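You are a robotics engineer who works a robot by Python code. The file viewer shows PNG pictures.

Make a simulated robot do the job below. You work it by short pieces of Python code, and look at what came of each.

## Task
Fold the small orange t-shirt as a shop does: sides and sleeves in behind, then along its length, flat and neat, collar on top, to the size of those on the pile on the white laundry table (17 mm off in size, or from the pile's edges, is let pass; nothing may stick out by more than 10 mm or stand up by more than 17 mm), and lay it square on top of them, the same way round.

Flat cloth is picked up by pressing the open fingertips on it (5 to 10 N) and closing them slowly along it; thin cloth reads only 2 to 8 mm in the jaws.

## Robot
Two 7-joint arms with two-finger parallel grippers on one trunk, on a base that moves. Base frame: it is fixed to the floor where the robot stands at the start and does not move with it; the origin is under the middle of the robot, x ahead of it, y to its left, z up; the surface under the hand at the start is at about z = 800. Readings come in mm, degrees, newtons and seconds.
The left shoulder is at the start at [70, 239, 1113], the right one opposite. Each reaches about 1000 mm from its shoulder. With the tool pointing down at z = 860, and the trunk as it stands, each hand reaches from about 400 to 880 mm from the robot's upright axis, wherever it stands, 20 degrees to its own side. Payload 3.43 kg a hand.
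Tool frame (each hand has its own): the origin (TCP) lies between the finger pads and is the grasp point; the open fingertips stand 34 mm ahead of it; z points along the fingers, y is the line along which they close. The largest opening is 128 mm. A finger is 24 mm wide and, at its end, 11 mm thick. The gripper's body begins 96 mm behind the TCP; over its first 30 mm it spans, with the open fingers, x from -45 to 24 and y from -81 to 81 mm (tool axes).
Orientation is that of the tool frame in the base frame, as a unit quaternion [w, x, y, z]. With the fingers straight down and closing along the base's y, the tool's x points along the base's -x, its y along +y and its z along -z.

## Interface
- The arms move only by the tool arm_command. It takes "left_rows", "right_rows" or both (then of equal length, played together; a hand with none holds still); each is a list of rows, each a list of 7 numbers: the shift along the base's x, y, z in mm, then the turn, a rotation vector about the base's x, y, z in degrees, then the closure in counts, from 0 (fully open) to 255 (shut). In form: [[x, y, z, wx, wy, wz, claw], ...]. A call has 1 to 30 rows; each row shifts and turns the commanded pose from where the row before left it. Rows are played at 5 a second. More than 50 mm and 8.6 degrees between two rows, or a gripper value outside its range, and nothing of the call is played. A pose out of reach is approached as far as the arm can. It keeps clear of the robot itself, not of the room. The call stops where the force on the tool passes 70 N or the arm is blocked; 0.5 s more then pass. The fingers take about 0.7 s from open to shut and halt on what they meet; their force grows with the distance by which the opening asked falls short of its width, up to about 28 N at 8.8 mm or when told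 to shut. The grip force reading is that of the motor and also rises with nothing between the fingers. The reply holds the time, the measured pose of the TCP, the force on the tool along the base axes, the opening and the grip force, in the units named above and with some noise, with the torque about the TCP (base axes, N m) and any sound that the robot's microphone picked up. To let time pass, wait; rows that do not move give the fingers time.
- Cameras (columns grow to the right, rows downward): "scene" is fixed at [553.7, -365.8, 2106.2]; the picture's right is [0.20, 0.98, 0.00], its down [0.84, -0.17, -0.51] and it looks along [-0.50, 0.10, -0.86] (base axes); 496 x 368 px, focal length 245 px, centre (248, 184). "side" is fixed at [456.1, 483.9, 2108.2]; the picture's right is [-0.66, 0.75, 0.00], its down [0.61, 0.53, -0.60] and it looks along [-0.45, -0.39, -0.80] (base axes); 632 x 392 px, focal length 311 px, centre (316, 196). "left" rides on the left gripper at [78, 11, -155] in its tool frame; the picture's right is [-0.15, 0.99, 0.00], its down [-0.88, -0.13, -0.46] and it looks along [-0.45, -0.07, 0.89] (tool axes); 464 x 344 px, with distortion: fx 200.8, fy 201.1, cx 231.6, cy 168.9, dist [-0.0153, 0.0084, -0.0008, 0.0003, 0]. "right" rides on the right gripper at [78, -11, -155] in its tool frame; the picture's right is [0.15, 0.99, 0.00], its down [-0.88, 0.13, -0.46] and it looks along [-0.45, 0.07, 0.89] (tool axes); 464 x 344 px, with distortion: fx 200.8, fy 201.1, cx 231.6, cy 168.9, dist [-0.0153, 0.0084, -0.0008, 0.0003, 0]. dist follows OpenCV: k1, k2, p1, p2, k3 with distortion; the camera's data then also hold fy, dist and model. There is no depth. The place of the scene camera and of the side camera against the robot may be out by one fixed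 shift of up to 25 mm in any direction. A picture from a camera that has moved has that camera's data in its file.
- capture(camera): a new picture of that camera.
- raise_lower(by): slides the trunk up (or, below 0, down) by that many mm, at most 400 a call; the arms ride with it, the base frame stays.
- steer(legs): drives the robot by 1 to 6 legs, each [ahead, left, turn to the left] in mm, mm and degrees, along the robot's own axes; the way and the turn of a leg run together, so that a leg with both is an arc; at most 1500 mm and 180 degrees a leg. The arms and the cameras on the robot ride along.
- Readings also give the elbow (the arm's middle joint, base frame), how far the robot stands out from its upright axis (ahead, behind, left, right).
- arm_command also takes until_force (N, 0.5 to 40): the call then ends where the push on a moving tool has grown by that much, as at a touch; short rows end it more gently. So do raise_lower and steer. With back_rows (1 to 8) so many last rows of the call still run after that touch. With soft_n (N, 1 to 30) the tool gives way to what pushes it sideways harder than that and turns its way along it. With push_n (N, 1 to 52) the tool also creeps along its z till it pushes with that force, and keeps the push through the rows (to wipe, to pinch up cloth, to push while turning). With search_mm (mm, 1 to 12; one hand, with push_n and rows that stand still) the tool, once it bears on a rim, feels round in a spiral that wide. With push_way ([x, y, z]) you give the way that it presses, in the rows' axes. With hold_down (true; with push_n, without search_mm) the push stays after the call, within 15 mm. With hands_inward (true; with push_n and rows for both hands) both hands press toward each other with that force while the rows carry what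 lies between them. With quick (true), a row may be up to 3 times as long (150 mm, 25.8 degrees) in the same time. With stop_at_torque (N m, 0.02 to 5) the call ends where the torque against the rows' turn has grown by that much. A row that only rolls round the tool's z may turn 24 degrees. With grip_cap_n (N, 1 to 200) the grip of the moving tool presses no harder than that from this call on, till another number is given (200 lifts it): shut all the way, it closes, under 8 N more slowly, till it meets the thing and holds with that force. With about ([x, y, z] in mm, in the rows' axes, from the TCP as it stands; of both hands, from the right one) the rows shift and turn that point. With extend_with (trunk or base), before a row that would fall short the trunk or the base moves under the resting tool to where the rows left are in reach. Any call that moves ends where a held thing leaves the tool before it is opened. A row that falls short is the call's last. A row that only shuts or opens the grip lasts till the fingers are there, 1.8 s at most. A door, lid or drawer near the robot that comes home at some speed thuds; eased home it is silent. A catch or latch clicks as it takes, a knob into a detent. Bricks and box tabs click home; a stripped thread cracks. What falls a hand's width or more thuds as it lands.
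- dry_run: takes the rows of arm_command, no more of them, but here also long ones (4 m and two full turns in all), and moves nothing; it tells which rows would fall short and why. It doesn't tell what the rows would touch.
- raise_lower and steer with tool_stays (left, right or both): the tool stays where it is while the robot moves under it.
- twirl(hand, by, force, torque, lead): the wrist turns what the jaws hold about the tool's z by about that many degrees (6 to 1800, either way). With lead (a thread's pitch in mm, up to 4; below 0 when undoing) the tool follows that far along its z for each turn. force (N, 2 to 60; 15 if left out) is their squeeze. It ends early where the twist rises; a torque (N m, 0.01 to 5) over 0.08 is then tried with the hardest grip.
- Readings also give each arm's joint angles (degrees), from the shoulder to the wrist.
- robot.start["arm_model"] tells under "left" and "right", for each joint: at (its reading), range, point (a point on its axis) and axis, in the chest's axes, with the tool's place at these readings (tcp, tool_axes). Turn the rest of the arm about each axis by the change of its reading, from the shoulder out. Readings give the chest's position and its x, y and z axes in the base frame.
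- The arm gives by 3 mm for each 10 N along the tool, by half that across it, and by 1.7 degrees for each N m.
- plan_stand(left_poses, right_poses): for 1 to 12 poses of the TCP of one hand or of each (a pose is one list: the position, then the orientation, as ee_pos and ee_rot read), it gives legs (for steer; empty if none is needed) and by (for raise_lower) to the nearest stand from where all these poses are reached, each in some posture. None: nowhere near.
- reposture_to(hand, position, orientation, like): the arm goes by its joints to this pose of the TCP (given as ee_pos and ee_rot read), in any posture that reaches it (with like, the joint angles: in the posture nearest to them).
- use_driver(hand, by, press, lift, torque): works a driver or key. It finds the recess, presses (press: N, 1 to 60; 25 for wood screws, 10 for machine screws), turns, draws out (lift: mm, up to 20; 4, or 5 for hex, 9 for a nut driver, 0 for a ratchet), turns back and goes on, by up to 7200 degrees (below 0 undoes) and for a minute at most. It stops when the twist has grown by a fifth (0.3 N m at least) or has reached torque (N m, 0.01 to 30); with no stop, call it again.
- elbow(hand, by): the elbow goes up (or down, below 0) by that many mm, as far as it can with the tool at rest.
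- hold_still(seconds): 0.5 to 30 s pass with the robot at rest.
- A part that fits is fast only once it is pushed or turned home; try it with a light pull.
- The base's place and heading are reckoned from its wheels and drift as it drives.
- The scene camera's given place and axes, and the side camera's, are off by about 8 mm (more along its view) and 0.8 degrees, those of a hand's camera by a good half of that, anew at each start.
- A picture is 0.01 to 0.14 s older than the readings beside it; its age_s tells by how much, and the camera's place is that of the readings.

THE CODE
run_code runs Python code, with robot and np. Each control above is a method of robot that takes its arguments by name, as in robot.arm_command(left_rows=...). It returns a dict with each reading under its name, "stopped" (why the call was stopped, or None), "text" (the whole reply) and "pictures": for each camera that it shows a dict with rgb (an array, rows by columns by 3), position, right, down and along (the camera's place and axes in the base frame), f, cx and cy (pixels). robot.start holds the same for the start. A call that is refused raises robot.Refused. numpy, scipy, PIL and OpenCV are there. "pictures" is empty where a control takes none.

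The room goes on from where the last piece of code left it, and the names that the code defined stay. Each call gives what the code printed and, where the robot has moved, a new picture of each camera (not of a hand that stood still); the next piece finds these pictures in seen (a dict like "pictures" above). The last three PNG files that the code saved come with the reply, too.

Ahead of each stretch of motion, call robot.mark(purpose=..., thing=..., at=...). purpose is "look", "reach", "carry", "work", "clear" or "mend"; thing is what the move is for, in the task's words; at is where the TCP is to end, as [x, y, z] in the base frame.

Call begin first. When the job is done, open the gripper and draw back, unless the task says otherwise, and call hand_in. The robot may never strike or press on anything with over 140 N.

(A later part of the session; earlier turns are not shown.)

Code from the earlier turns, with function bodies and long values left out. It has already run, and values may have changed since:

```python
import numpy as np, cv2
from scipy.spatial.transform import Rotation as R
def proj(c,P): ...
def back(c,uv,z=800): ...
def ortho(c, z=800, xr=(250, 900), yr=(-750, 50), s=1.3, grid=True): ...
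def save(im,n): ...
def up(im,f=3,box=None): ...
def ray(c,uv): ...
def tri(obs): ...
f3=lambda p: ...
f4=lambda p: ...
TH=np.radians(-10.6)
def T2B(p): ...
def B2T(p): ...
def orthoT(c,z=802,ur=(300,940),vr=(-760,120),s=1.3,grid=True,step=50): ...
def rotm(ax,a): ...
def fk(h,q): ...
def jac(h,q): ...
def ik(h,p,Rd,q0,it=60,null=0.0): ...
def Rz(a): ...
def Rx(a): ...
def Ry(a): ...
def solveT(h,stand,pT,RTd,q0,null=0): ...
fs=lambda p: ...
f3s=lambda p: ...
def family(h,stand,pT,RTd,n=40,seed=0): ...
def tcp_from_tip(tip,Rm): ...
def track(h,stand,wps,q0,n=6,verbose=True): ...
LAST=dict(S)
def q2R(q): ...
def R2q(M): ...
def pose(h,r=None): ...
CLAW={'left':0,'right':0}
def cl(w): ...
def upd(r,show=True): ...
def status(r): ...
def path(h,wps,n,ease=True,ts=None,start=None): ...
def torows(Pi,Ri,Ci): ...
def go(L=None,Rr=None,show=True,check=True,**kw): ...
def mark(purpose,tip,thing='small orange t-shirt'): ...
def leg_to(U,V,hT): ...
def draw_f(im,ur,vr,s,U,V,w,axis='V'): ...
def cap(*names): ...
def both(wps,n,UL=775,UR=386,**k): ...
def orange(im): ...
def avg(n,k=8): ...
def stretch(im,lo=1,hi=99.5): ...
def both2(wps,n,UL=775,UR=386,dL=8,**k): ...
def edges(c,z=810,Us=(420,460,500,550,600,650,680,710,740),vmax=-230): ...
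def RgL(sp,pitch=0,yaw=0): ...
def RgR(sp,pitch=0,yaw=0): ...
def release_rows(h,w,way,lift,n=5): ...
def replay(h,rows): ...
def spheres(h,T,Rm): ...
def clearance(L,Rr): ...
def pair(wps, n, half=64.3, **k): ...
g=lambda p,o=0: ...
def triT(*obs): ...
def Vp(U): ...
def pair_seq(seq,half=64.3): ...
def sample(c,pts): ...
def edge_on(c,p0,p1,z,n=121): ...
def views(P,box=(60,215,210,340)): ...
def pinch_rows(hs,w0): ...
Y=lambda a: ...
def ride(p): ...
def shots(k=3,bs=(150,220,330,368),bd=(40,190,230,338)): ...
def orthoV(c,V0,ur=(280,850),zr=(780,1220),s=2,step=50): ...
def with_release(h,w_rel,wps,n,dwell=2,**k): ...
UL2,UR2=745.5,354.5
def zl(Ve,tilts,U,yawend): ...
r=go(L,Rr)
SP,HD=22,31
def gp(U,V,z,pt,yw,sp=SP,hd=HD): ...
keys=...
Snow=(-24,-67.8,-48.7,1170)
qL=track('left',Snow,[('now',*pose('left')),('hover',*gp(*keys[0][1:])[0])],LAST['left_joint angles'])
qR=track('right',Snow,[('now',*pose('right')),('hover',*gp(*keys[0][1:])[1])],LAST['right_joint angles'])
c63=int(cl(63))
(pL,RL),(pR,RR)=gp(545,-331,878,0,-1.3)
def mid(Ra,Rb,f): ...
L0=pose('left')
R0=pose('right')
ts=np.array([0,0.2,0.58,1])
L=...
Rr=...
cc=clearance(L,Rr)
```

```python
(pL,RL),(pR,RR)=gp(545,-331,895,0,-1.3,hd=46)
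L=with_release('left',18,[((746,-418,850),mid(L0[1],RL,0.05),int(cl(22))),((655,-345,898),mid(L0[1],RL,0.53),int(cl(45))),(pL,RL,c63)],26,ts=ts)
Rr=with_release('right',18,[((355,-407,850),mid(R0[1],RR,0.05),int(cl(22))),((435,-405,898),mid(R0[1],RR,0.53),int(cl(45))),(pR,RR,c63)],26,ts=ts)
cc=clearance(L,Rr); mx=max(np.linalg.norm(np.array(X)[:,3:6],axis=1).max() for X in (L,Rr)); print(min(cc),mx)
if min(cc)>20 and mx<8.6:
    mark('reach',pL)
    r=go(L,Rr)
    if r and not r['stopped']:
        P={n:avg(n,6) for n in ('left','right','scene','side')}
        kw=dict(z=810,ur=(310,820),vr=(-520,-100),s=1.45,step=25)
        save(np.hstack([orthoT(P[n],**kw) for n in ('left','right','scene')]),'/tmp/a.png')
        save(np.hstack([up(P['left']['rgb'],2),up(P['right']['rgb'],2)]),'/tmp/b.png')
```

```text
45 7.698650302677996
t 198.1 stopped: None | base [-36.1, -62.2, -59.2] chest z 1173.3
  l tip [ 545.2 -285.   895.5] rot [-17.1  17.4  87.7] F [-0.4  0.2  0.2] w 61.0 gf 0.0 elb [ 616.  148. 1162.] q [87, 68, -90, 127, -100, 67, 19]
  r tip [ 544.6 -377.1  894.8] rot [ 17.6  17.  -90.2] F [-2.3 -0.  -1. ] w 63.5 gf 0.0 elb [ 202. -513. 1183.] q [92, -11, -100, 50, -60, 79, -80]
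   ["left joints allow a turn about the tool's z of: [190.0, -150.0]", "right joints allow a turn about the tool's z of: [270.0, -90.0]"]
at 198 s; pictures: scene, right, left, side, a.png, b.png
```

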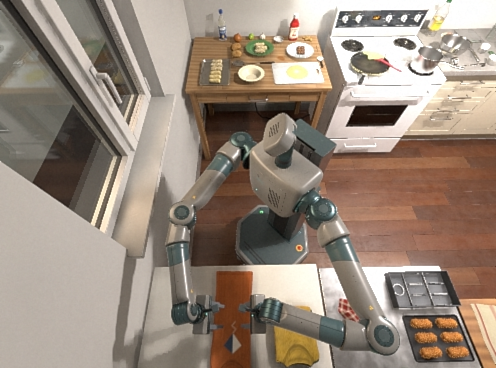

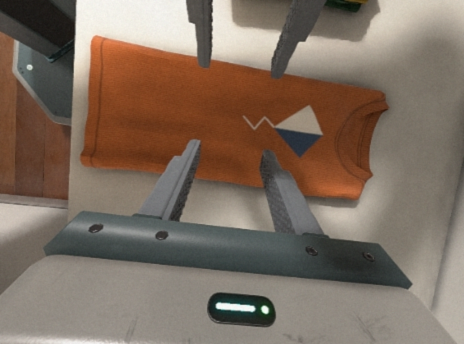

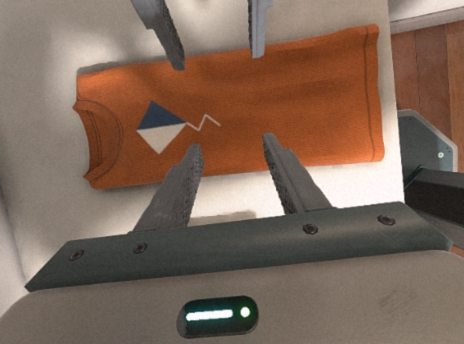

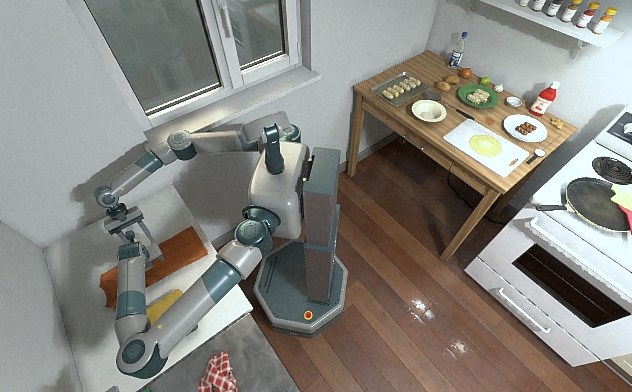

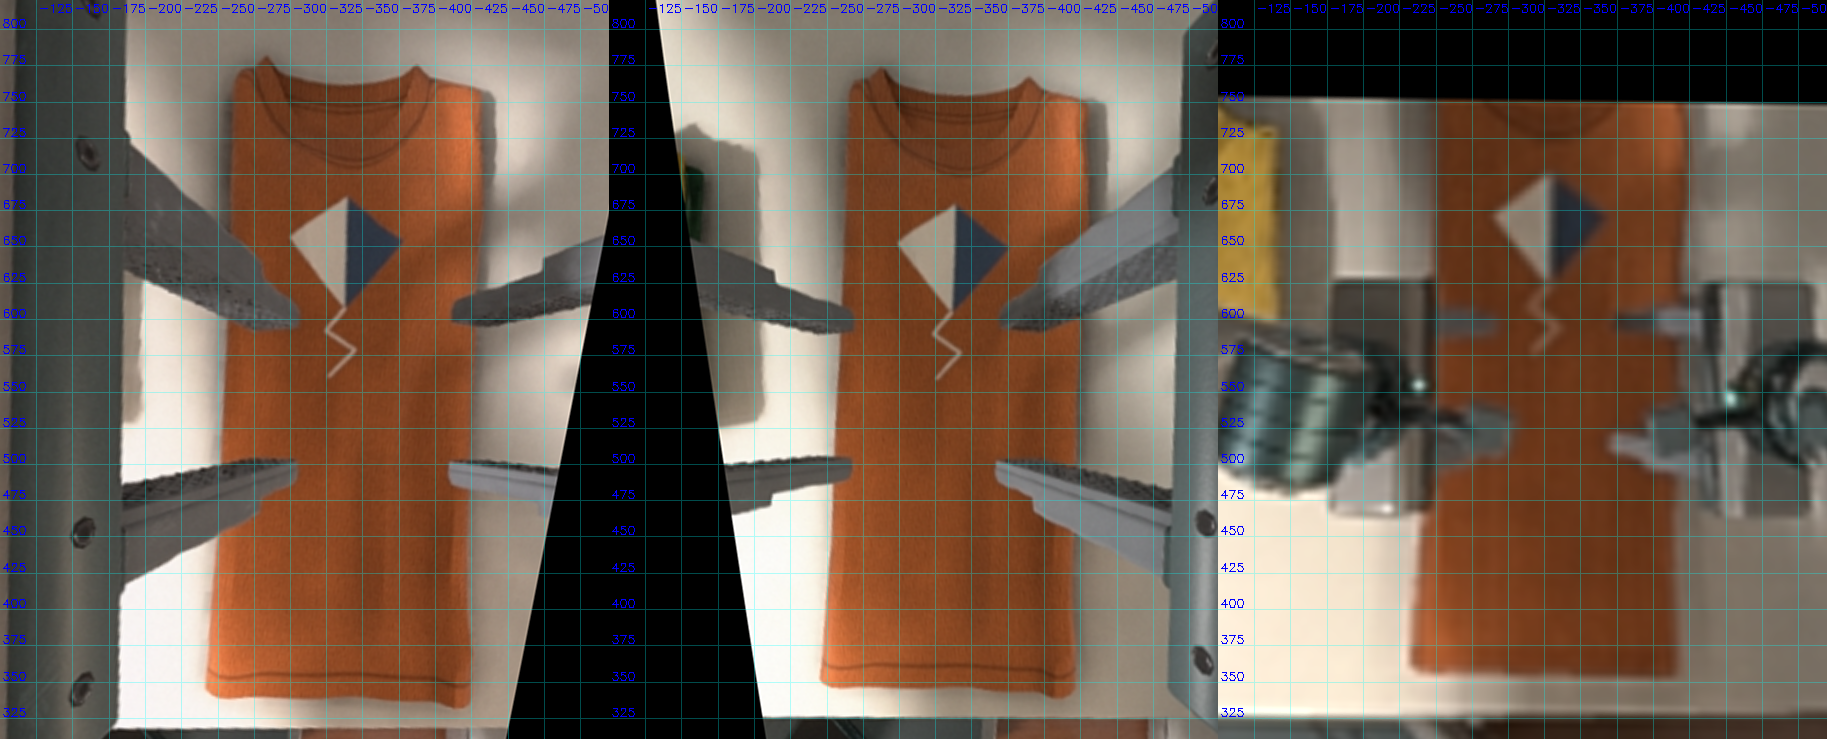

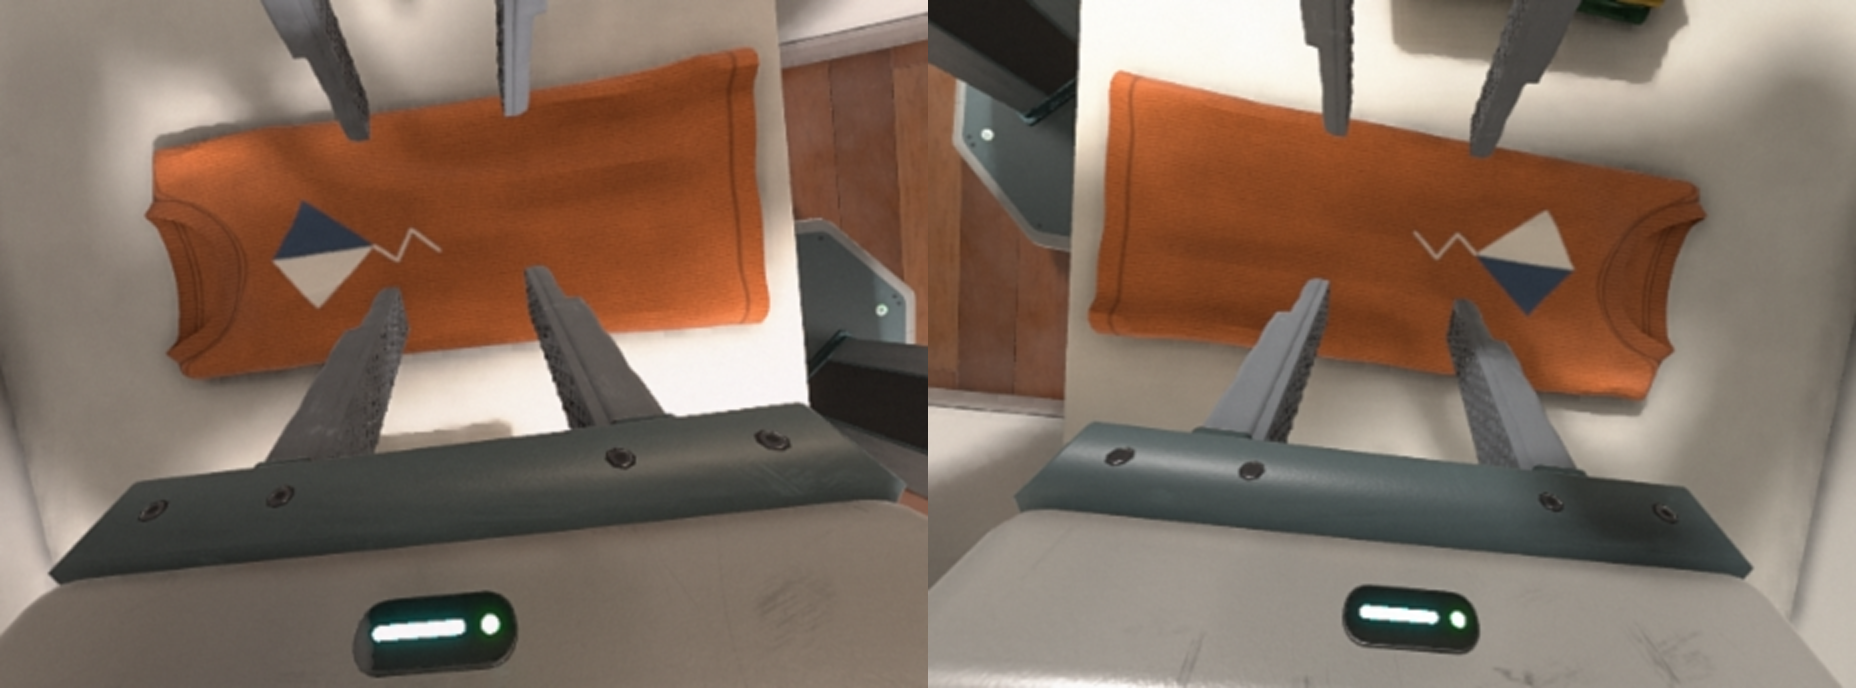

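```python
leg=leg_to(-106,-75,-10.5); print(leg)
mark('reach',pose('left')[0])
r=upd(robot.steer(legs=[leg],tool_stays='both'))
x,y,hd=LAST['robot x, y, heading']; print(B2T([x,y,0]),hd-np.degrees(TH))
P={n:avg(n,8) for n in ('left','right','scene','side')}
kw=dict(z=810,ur=(310,810),vr=(-460,-220),s=2.6,step=25)
save(np.hstack([orthoT(P[n],**kw) for n in ('left','right')]),'/tmp/a.png')
save(np.hstack([up(P['left']['rgb'],2),up(P['right']['rgb'],2)]),'/tmp/b.png')
```

```text
[-69.00031614170629, -47.57340867677445, 38.1]
t 204.3 stopped: None | base [-118.0, -55.6, -21.3] chest z 1170.3
  l tip [ 547.1 -289.5  895.3] rot [-17.   17.4  87.8] F [-1.7  0.5  0.3] w 61.0 gf 0.0 elb [ 438.  135. 1153.] q [88, 14, -89, 80, -87, 68, -15]
  r tip [ 545.5 -381.5  895.9] rot [ 17.9  16.9 -90.4] F [-1.8 -0.3 -0.7] w 63.5 gf 0.1 elb [ 232. -619. 1208.] q [97, 37, -107, 79, -62, 68, -64]
[-105.8  -76.4    0. ] -10.7
at 204 s; pictures: scene, right, left, side, a.png, b.png
```

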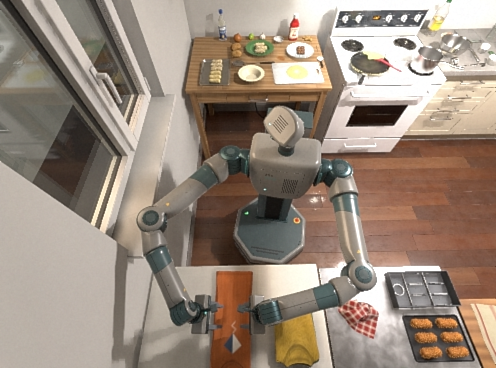

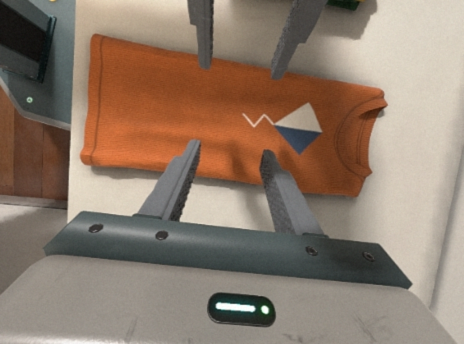

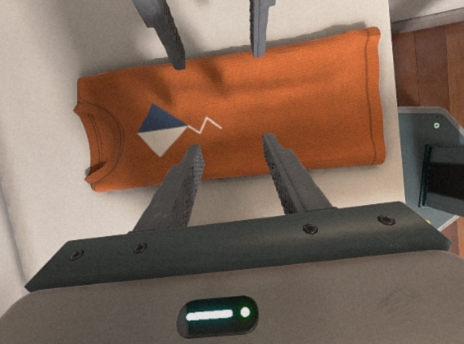

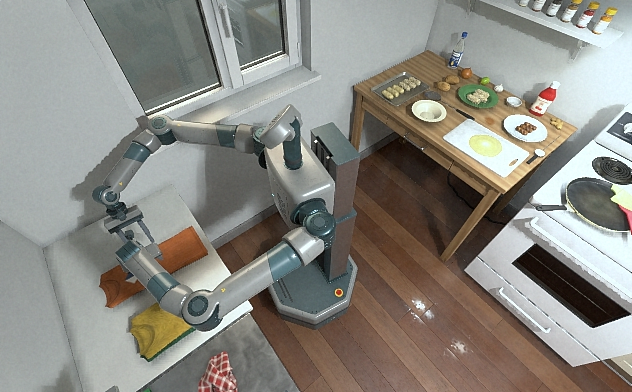

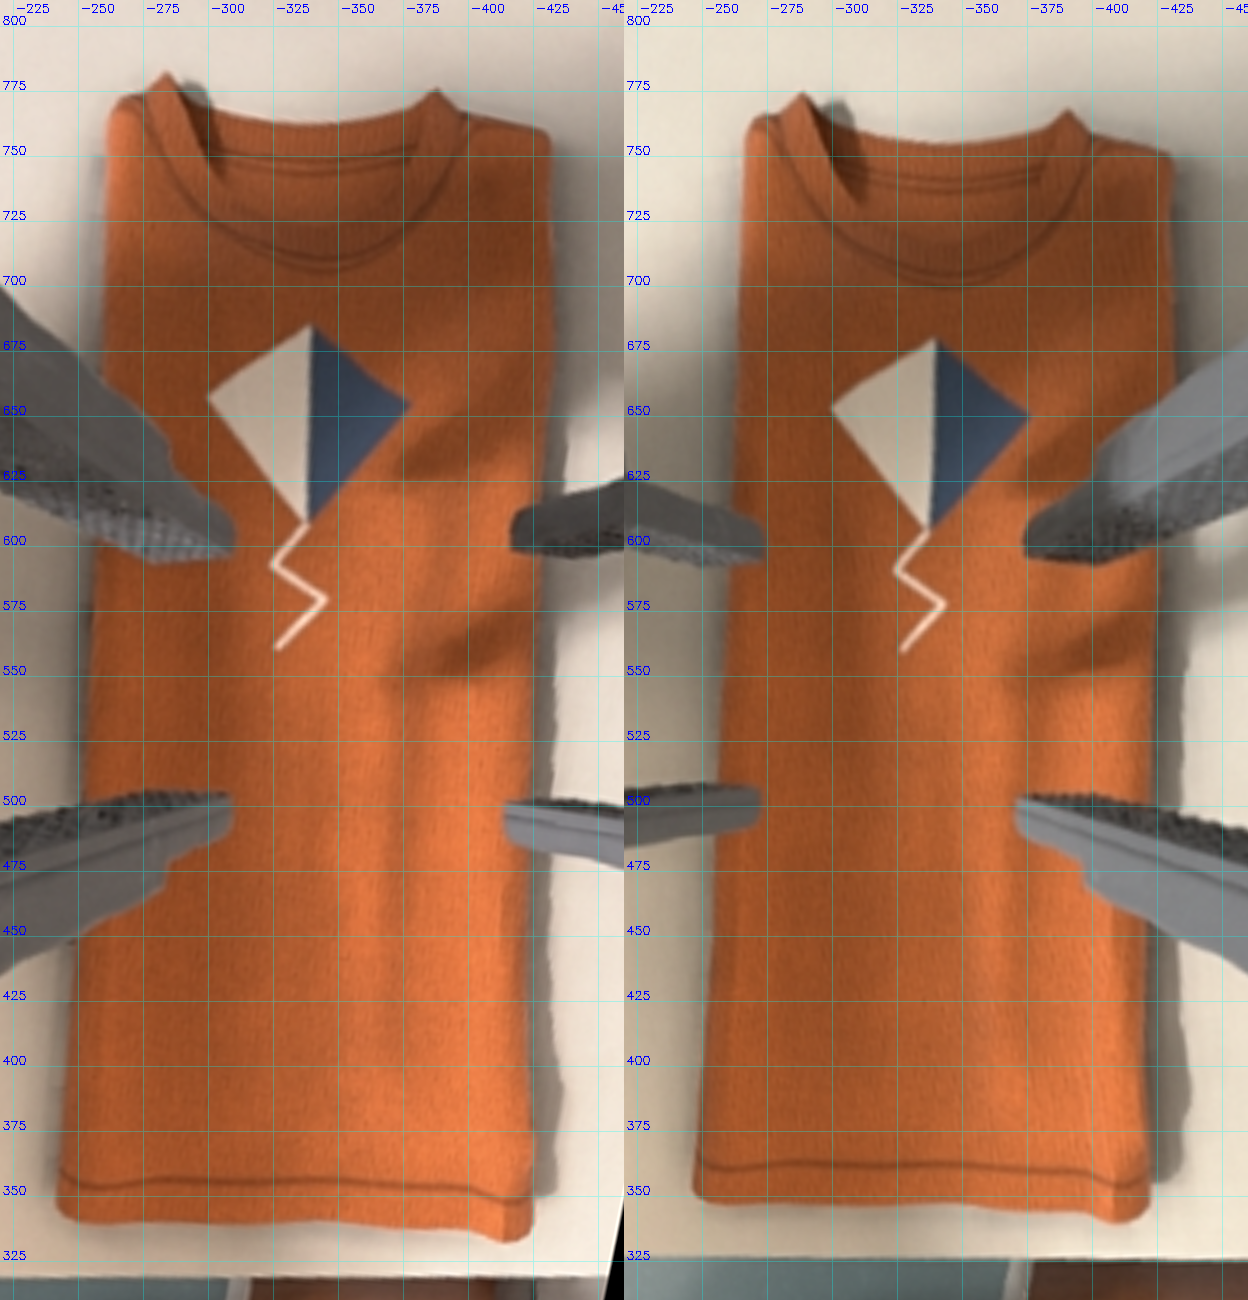

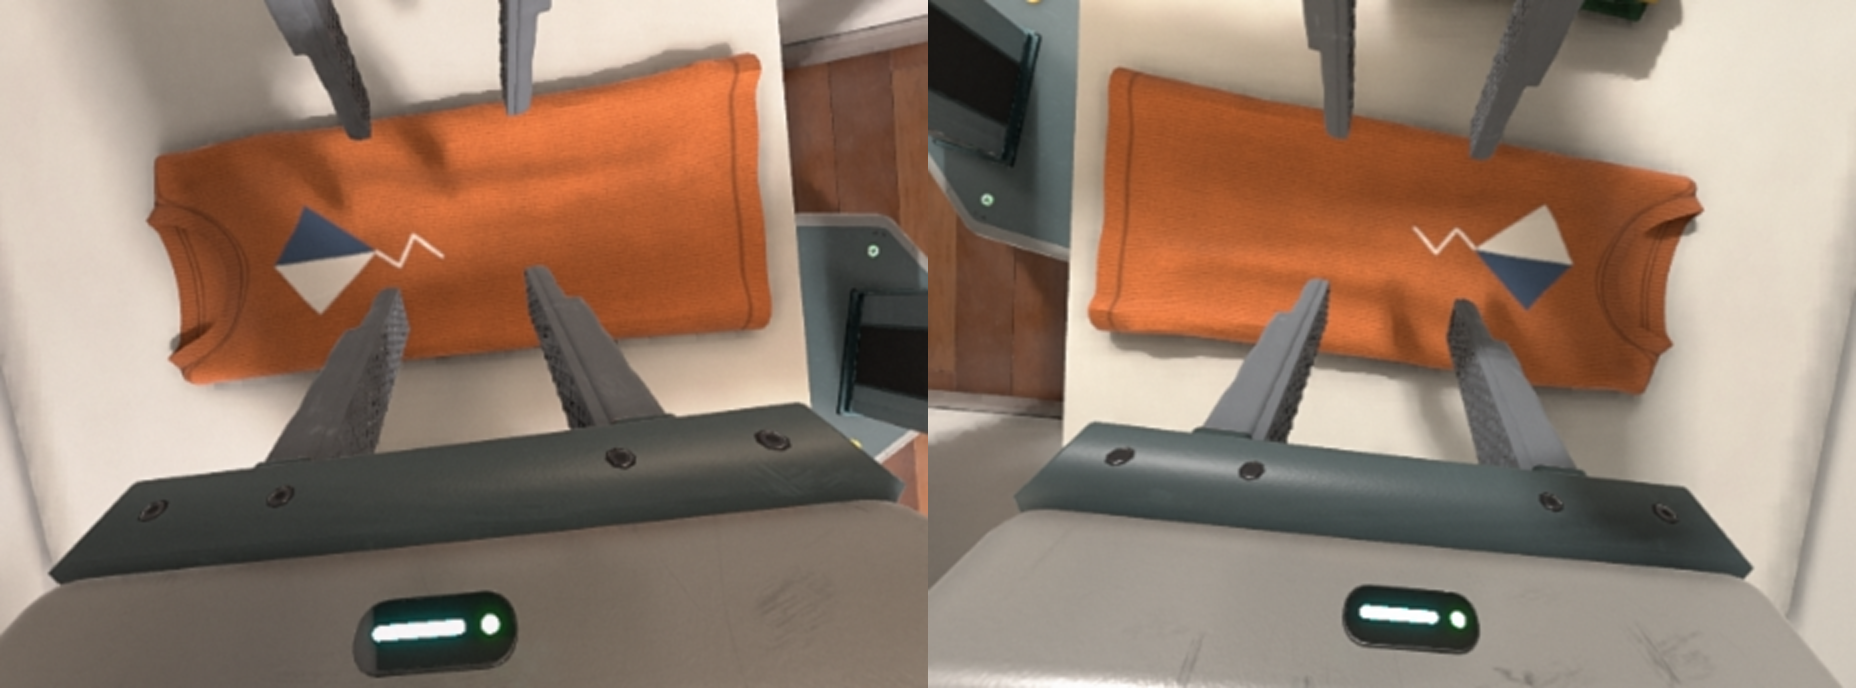

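```python
C0=(549.5,-342.5); yw0=-1.8
def pairs(wps,n,hd=HD,sp=SP,**k):
    G=[gp(*w,sp=sp,hd=hd) for w in wps]
    return path('left',[(g[0][0],g[0][1],None) for g in G],n,**k),path('right',[(g[1][0],g[1][1],None) for g in G],n,**k)
L,Rr=pairs([(*C0,845,0,yw0),(*C0,826,0,yw0)],7)
cc=clearance(L,Rr); print(cc)
mark('reach',(C0[0],C0[1]+HD,808))
r=go(L,Rr)
P={n:avg(n,4) for n in ('left','right','scene')}
save(np.hstack([up(P['left']['rgb'],2),up(P['right']['rgb'],2)]),'/tmp/b.png')
save(up(P['scene']['rgb'],8,(180,280,290,350)),'/tmp/a.png')
```

```text
[42, 33, 24, 19, 17, 17, 17]
t 207.0 stopped: None | base [-118.0, -55.6, -21.3] chest z 1170.3
  l tip [ 550.3 -309.9  825.5] rot [-16.9  17.5  87.3] F [-1.4 -0.4  0.6] w 61.0 gf 0.1 elb [ 433.  110. 1111.] q [82, 10, -92, 75, -90, 64, -18]
  r tip [ 549.1 -371.5  826.4] rot [ 17.9  16.9 -90.4] F [-0.8 -1.3  0.5] w 63.5 gf 0.1 elb [ 243. -609. 1169.] q [91, 35, -107, 77, -65, 63, -65]
   ["left joints allow a turn about the tool's z of: [150.0, -190.0]", "right joints allow a turn about the tool's z of: [260.0, -110.0]"]
at 207 s; pictures: scene, right, left, side, b.png, a.png
```

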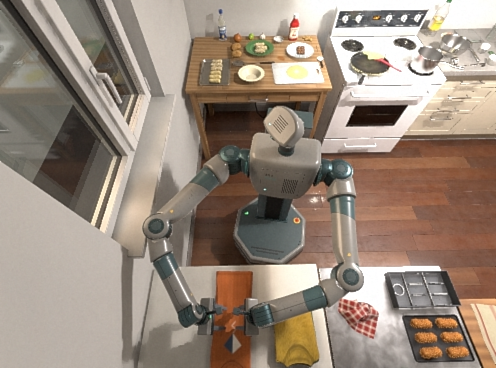

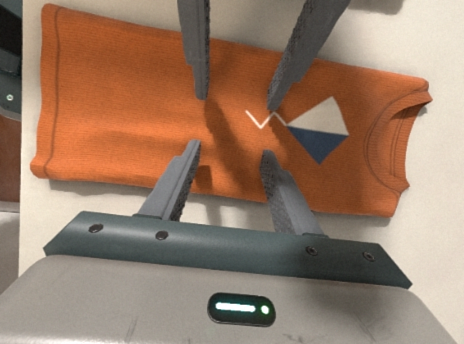

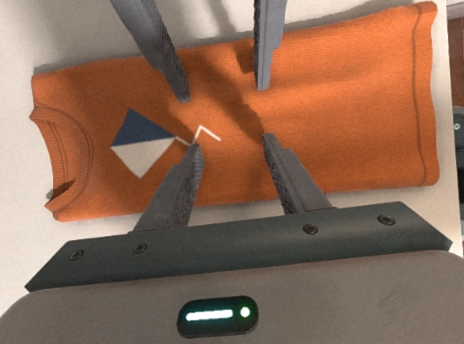

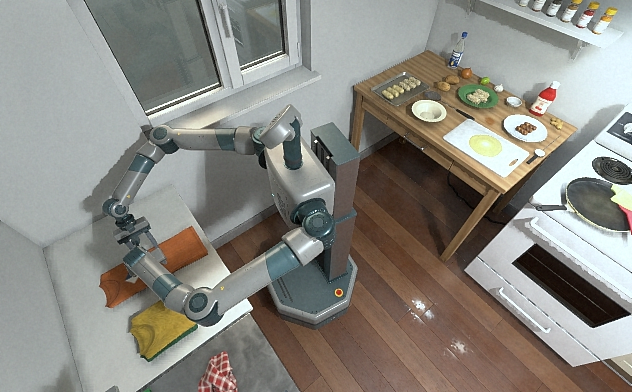

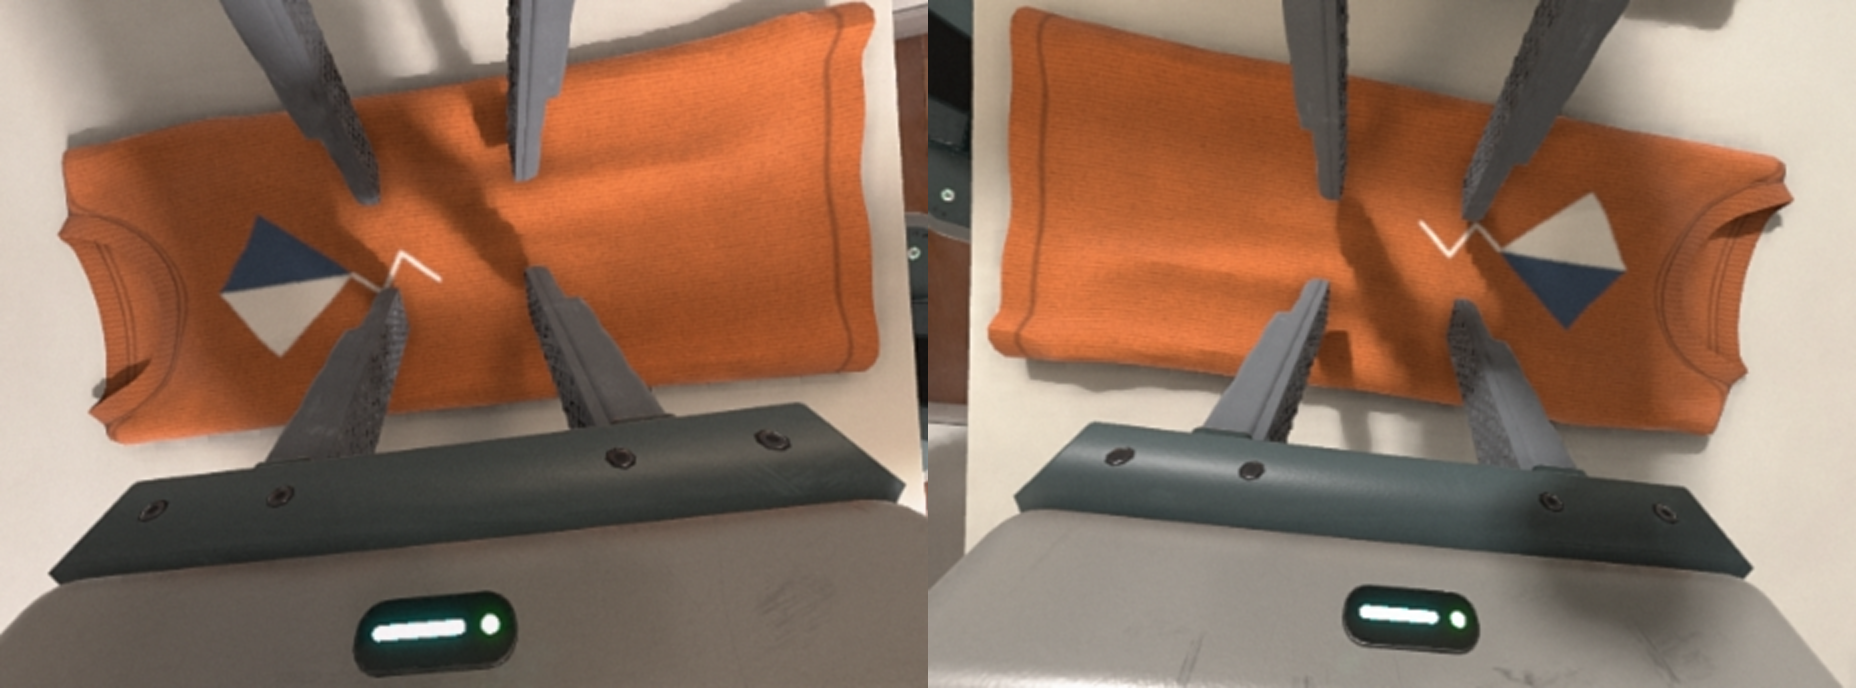

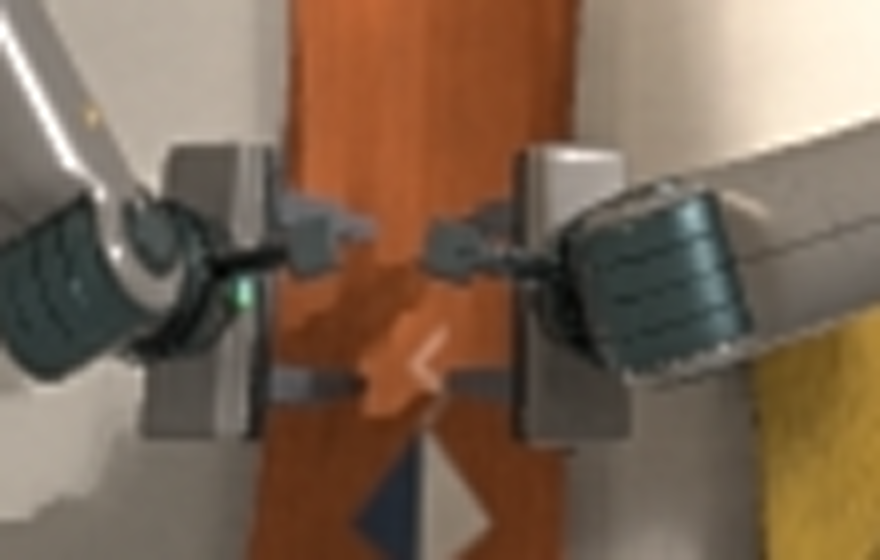

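```python
L,Rr=pairs([(549.5,-341.5,801,0,yw0)],7,ease=False)
r=go(L,Rr,until_force=4.5)
z=max(pose('left')[0][2],pose('right')[0][2])
if 803<z<816:
    rows=pinch_rows('left',62)
    for x in rows[:3]: x[6]=CLAW['left']
    mark('work',pose('left')[0])
    r=go(rows,rows,check=False,push_n=7,push_way=[0,0,-1],grip_cap_n=24)
    CLAW['left']=CLAW['right']=255
P={n:avg(n,4) for n in ('left','right','scene')}
save(np.hstack([up(P['left']['rgb'],2),up(P['right']['rgb'],2)]),'/tmp/b.png')
```

```text
t 209.1 stopped: stopped in row 7 (left hand): the force on the tool changed by as much as was asked; the commanded pose now lies on the row's line, as far along as the tool got | base [-118.0, -55.6, -21.3] chest z 1170.2
  l tip [ 550.7 -310.7  809.6] rot [-17.1  17.5  86.8] F [-1.2  0.3  3.4] w 61.0 gf 0.1 elb [ 432.  107. 1101.] q [81, 10, -92, 74, -91, 63, -19]
  r tip [ 548.8 -371.3  809. ] rot [ 17.6  17.1 -90.4] F [-1.5 -0.3  1.6] w 62.6 gf 0.1 elb [ 246. -606. 1158.] q [90, 34, -107, 76, -65, 62, -66]
   ["left joints allow a turn about the tool's z of: [150.0, -190.0]", "right joints allow a turn about the tool's z of: [260.0, -110.0]", "stopped in row 7 (left hand): the force on the tool changed by as much as was asked; the commanded pose now lies on the row's line, as far along as the tool got"]
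t 212.7 stopped: None | base [-118.0, -55.6, -21.3] chest z 1170.3
  l tip [ 550.3 -310.7  809.3] rot [-17.3  17.3  86.7] F [-1.3 -0.3  6.5] w 7.3 gf 22.2 elb [ 432.  107. 1101.] q [81, 10, -92, 74, -91, 63, -19]
  r tip [ 548.9 -371.3  808.4] rot [ 17.7  17.  -90.6] F [-2.2 -0.6  7.9] w 7.0 gf 23.9 elb [ 246. -605. 1157.] q [89, 34, -107, 76, -65, 63, -66]
   ["left joints allow a turn about the tool's z of: [150.0, -190.0]", "right joints allow a turn about the tool's z of: [260.0, -110.0]"]
at 213 s; pictures: scene, right, left, side, b.png
```

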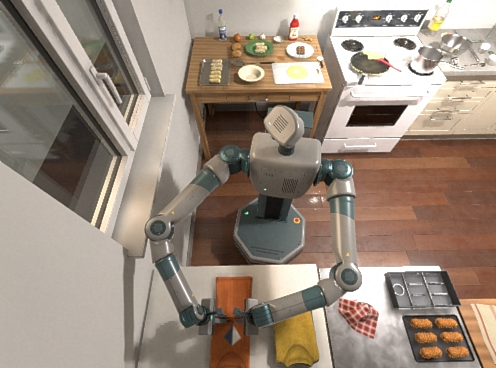

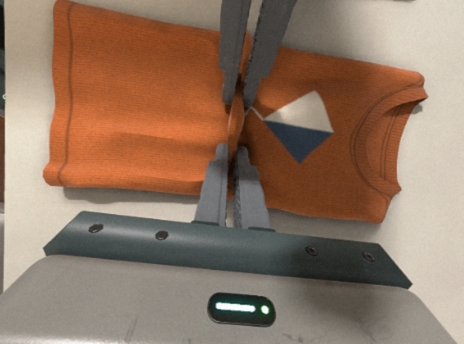

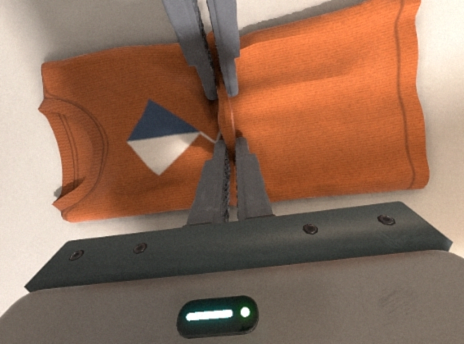

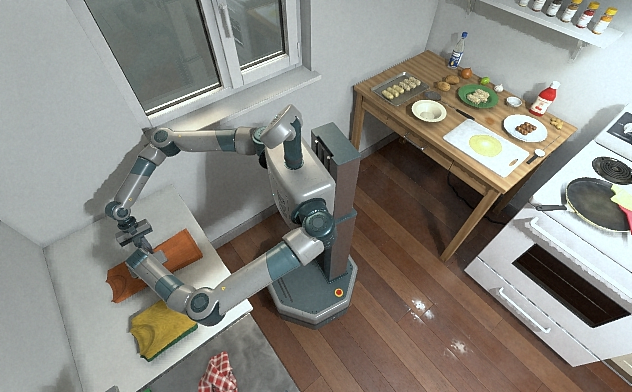

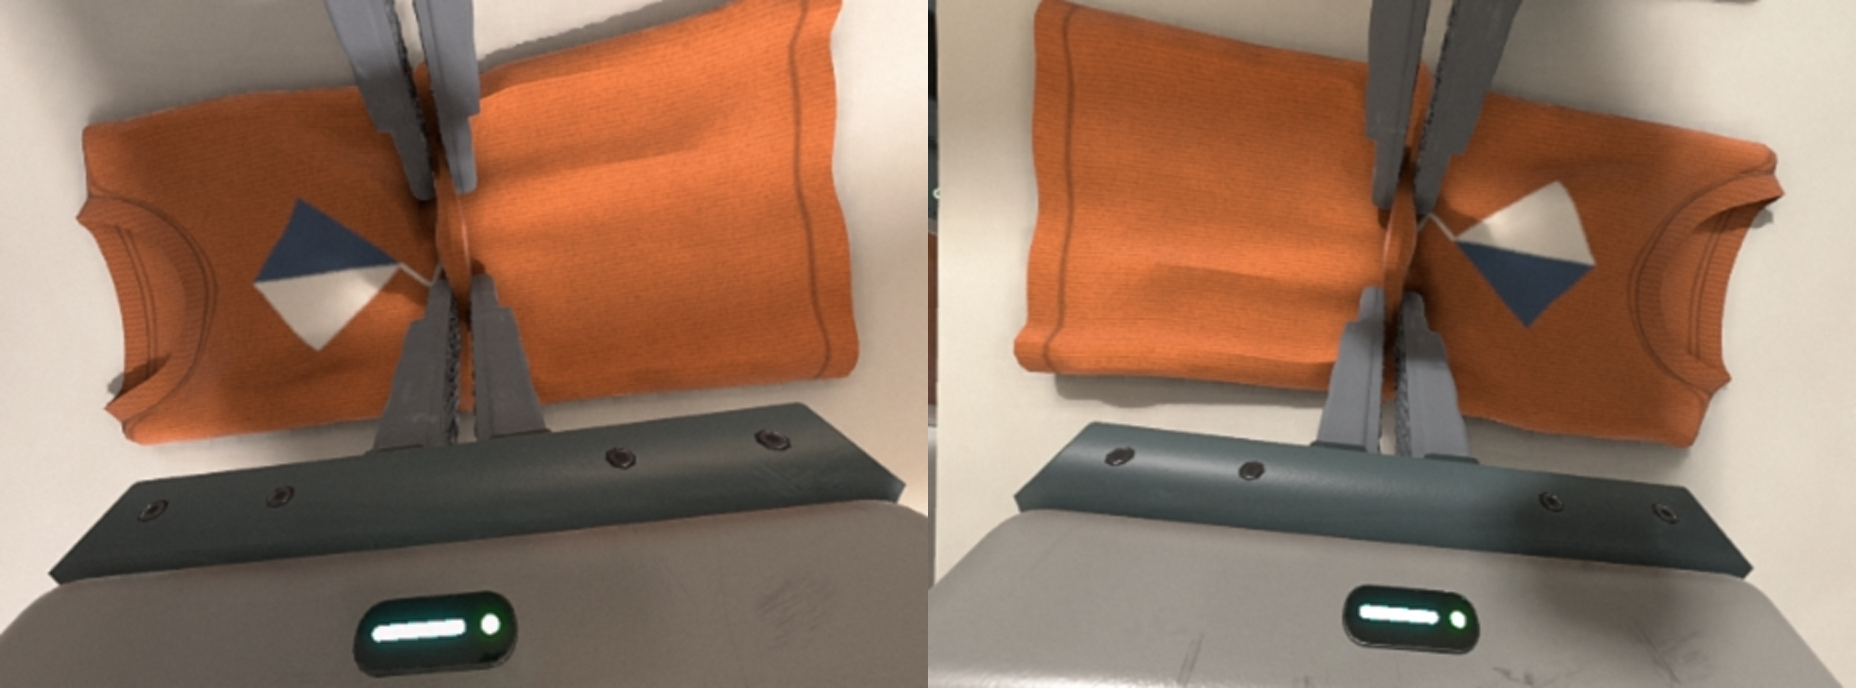

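```python
HD=30.6
wps=[(550,-341,900,0,yw0),(562,-332,1012,4,-1.2),(635,-245,1064,15,0.5),(745,-72,1068,30,2.3)]
L,Rr=pairs(wps,29,hd=HD,ts=np.array([0,0.24,0.48,0.7,1]))
print(min(clearance(L,Rr)),np.linalg.norm(np.array(L)[:,:3],axis=1).max())
mark('carry',(745,-41,1068))
r=go(L,Rr)
if r:
    P={n:avg(n,8) for n in ('left','right','scene','side')}
    save(np.hstack([up(P['left']['rgb'],2),up(P['right']['rgb'],2)]),'/tmp/b.png')
    kw=dict(z=828,ur=(470,780),vr=(-200,60),s=2.4,step=25)
    save(np.hstack([orthoT(P[n],**kw) for n in ('left','right','scene')]),'/tmp/a.png')
    save(up(P['side']['rgb'],6,(20,260,220,392)),'/tmp/c.png')
```

```text
16 29.642611619601702
t 219.1 stopped: None | base [-118.0, -55.6, -21.3] chest z 1170.8
  l tip [ 744.4  -39.2 1063.4] rot [-39.2  -7.2  83.4] F [-1.4 -1.4 -0.1] w 7.0 gf 24.3 elb [ 400.  314. 1223.] q [98, 38, -85, 84, -98, 66, -35]
  r tip [ 746.5 -101.6 1064.2] rot [ 39.   -5.3 -79.2] F [-1.1 -0.9 -1.3] w 6.8 gf 23.3 elb [ 335. -388. 1265.] q [103, 2, -98, 51, -72, 56, -61]
   ["left joints allow a turn about the tool's z of: [130.0, -210.0]", "right joints allow a turn about the tool's z of: [260.0, -110.0]"]
at 219 s; pictures: scene, right, left, side, b.png, a.png, c.png
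```

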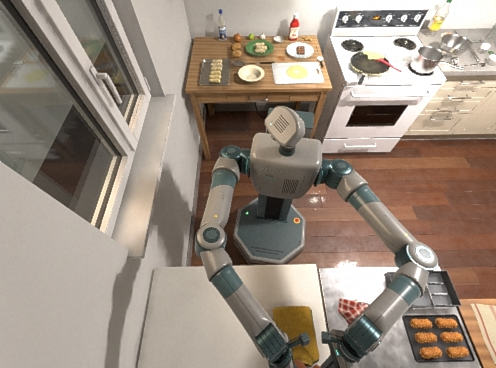

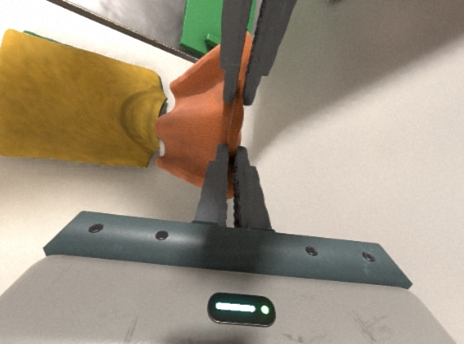

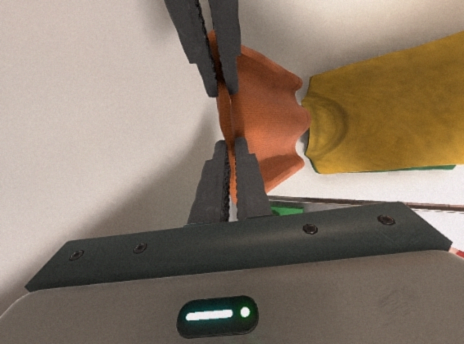

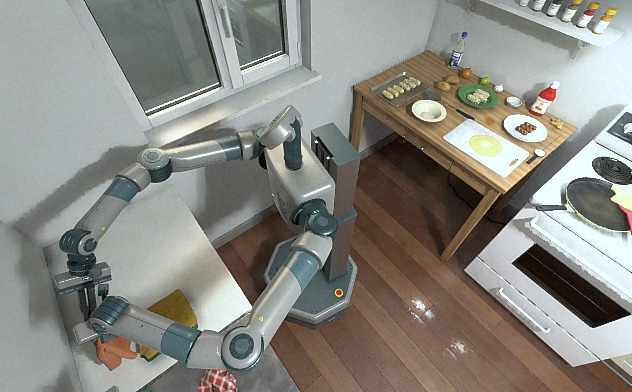

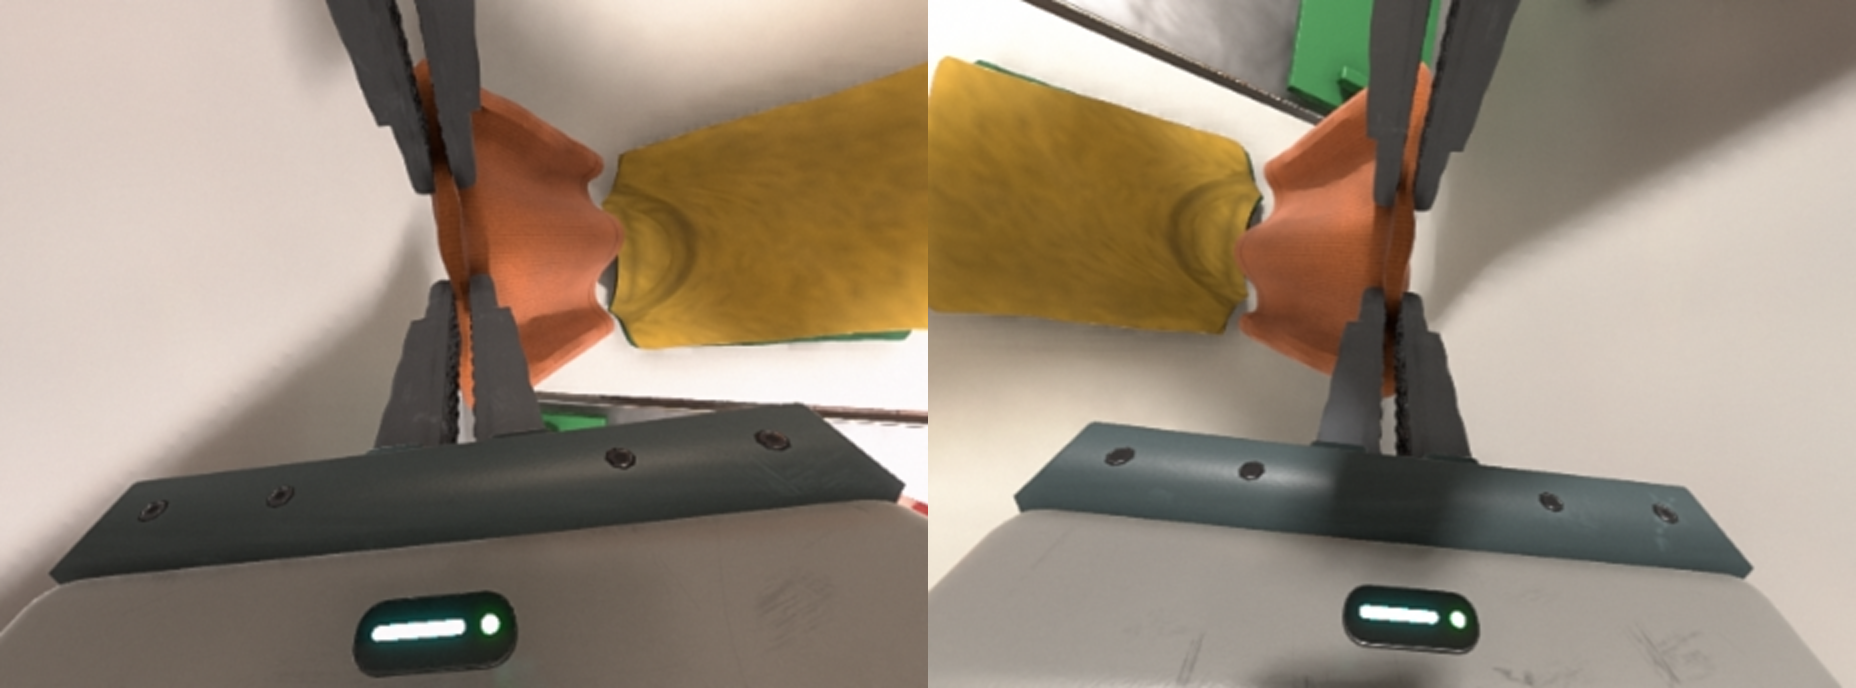

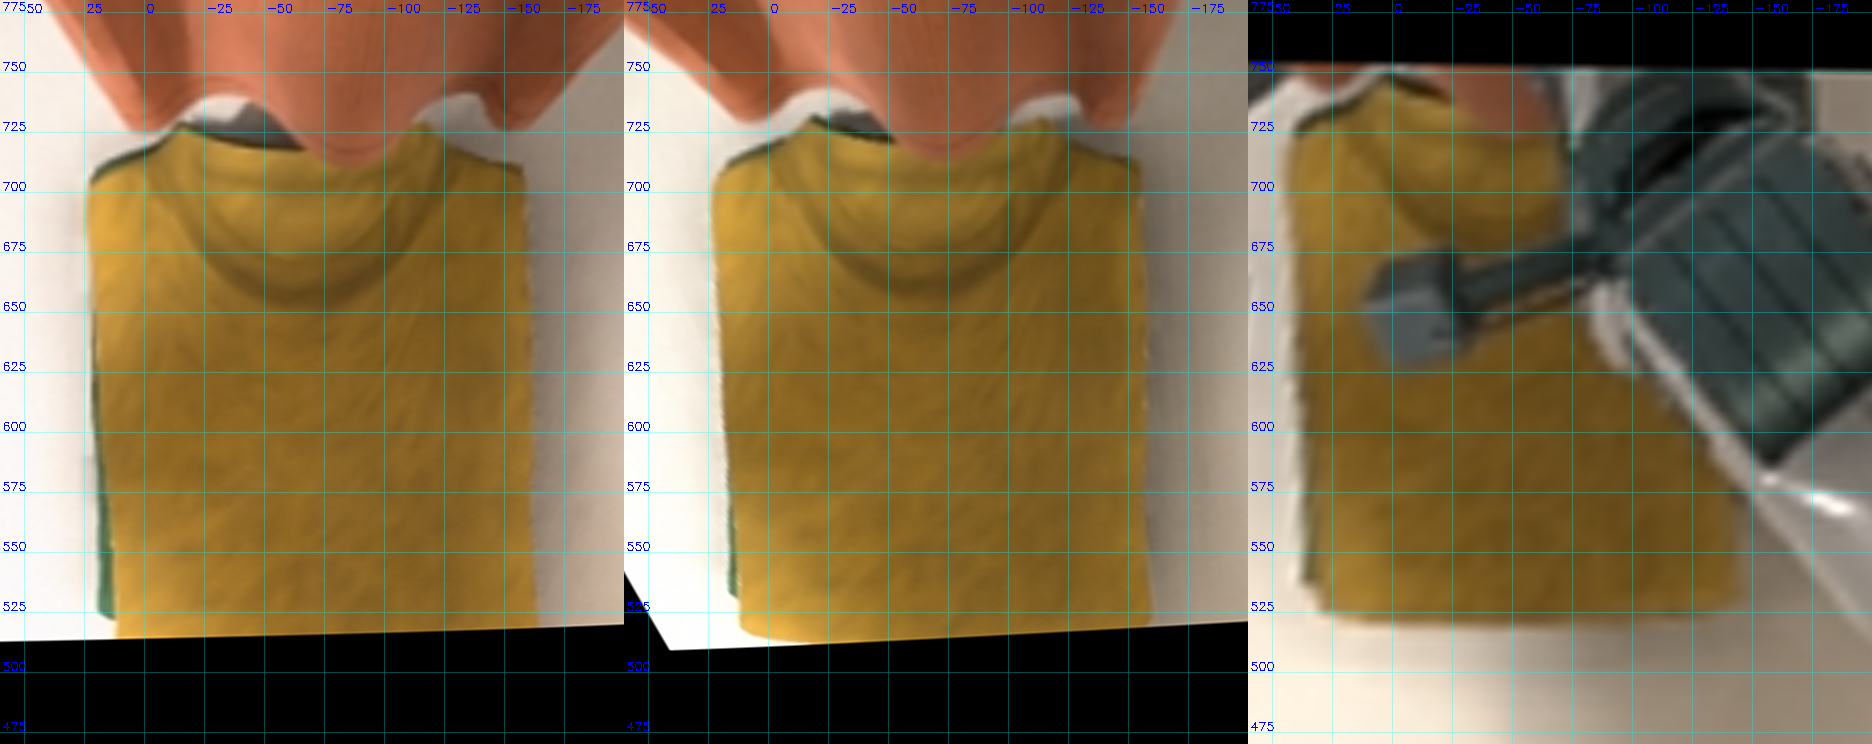

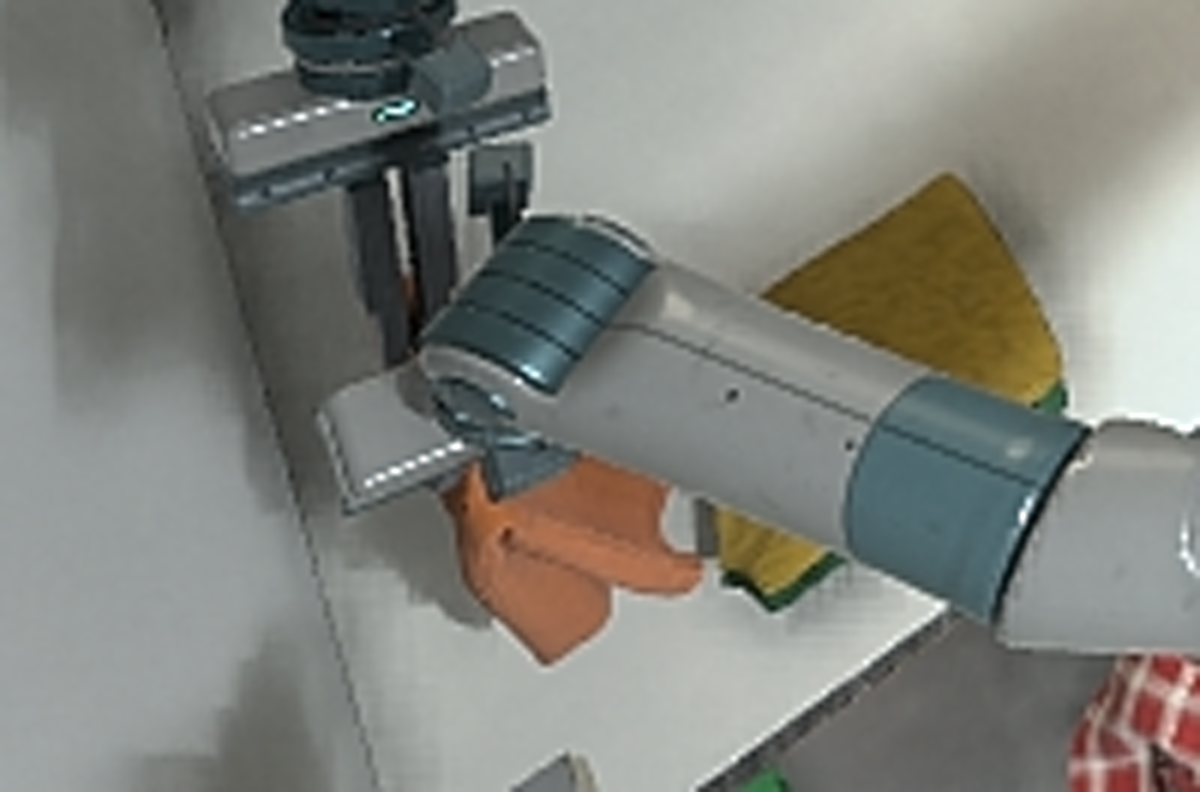

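```python
def Vp(U): return -70.5+(U-620)*np.tan(np.radians(2.4))
W=[(785,1048,36),(795,1005,41),(762,974,42),(690,942,43),(610,895,44),(560,866,45),(531,854,45)]
wps=[(U,Vp(U),z,p,2.4) for U,z,p in W]
L,Rr=pairs(wps,30,hd=31)
print(min(clearance(L,Rr)),np.linalg.norm(np.array(L)[:,:3],axis=1).round())
mark('carry',(531,Vp(531)+31,854))
r=go(L,Rr)
def pileviews(z=850,k=8):
    P={n:avg(n,k) for n in ('left','right','scene','side')}
    save(np.hstack([up(P['left']['rgb'],2),up(P['right']['rgb'],2)]),'/tmp/b.png')
    kw=dict(z=z,ur=(470,780),vr=(-200,60),s=2.4,step=25)
    save(np.hstack([orthoT(P[n],**kw) for n in ('left','right','scene')]),'/tmp/a.png')
    save(np.hstack([up(P['side']['rgb'],8,(105,275,215,375)),up(P['scene']['rgb'],8,(245,268,345,368))]),'/tmp/c.png')
    return P
if r: P=pileviews()
```

```text
16 [ 6.  8.  9.  9.  8.  9. 14. 16. 13. 16. 19. 17. 17. 18. 18. 18. 18. 18. 17. 17. 16. 15. 14. 13. 12. 11.  9.  8.  7.  5.]
t 225.9 stopped: None | base [-118.0, -55.6, -21.3] chest z 1169.9
  l tip [530.4 -43.  855.9] rot [-49.9 -19.   77.6] F [ 0.9 -2.5  3.1] w 7.0 gf 24.5 elb [ 349.  388. 1069.] q [71, 49, -93, 133, -159, 71, 9]
  r tip [ 532.1 -104.8  854.8] rot [ 50.  -17.2 -72.8] F [0.4 0.2 1.3] w 6.8 gf 23.0 elb [ 298. -528. 1141.] q [88, 22, -110, 116, -153, 51, 10]
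   ["left joints allow a turn about the tool's z of: [200.0, -230.0]", "right joints allow a turn about the tool's z of: [250.0, -210.0]"]
at 226 s; pictures: scene, right, left, side, b.png, a.png, c.png
```

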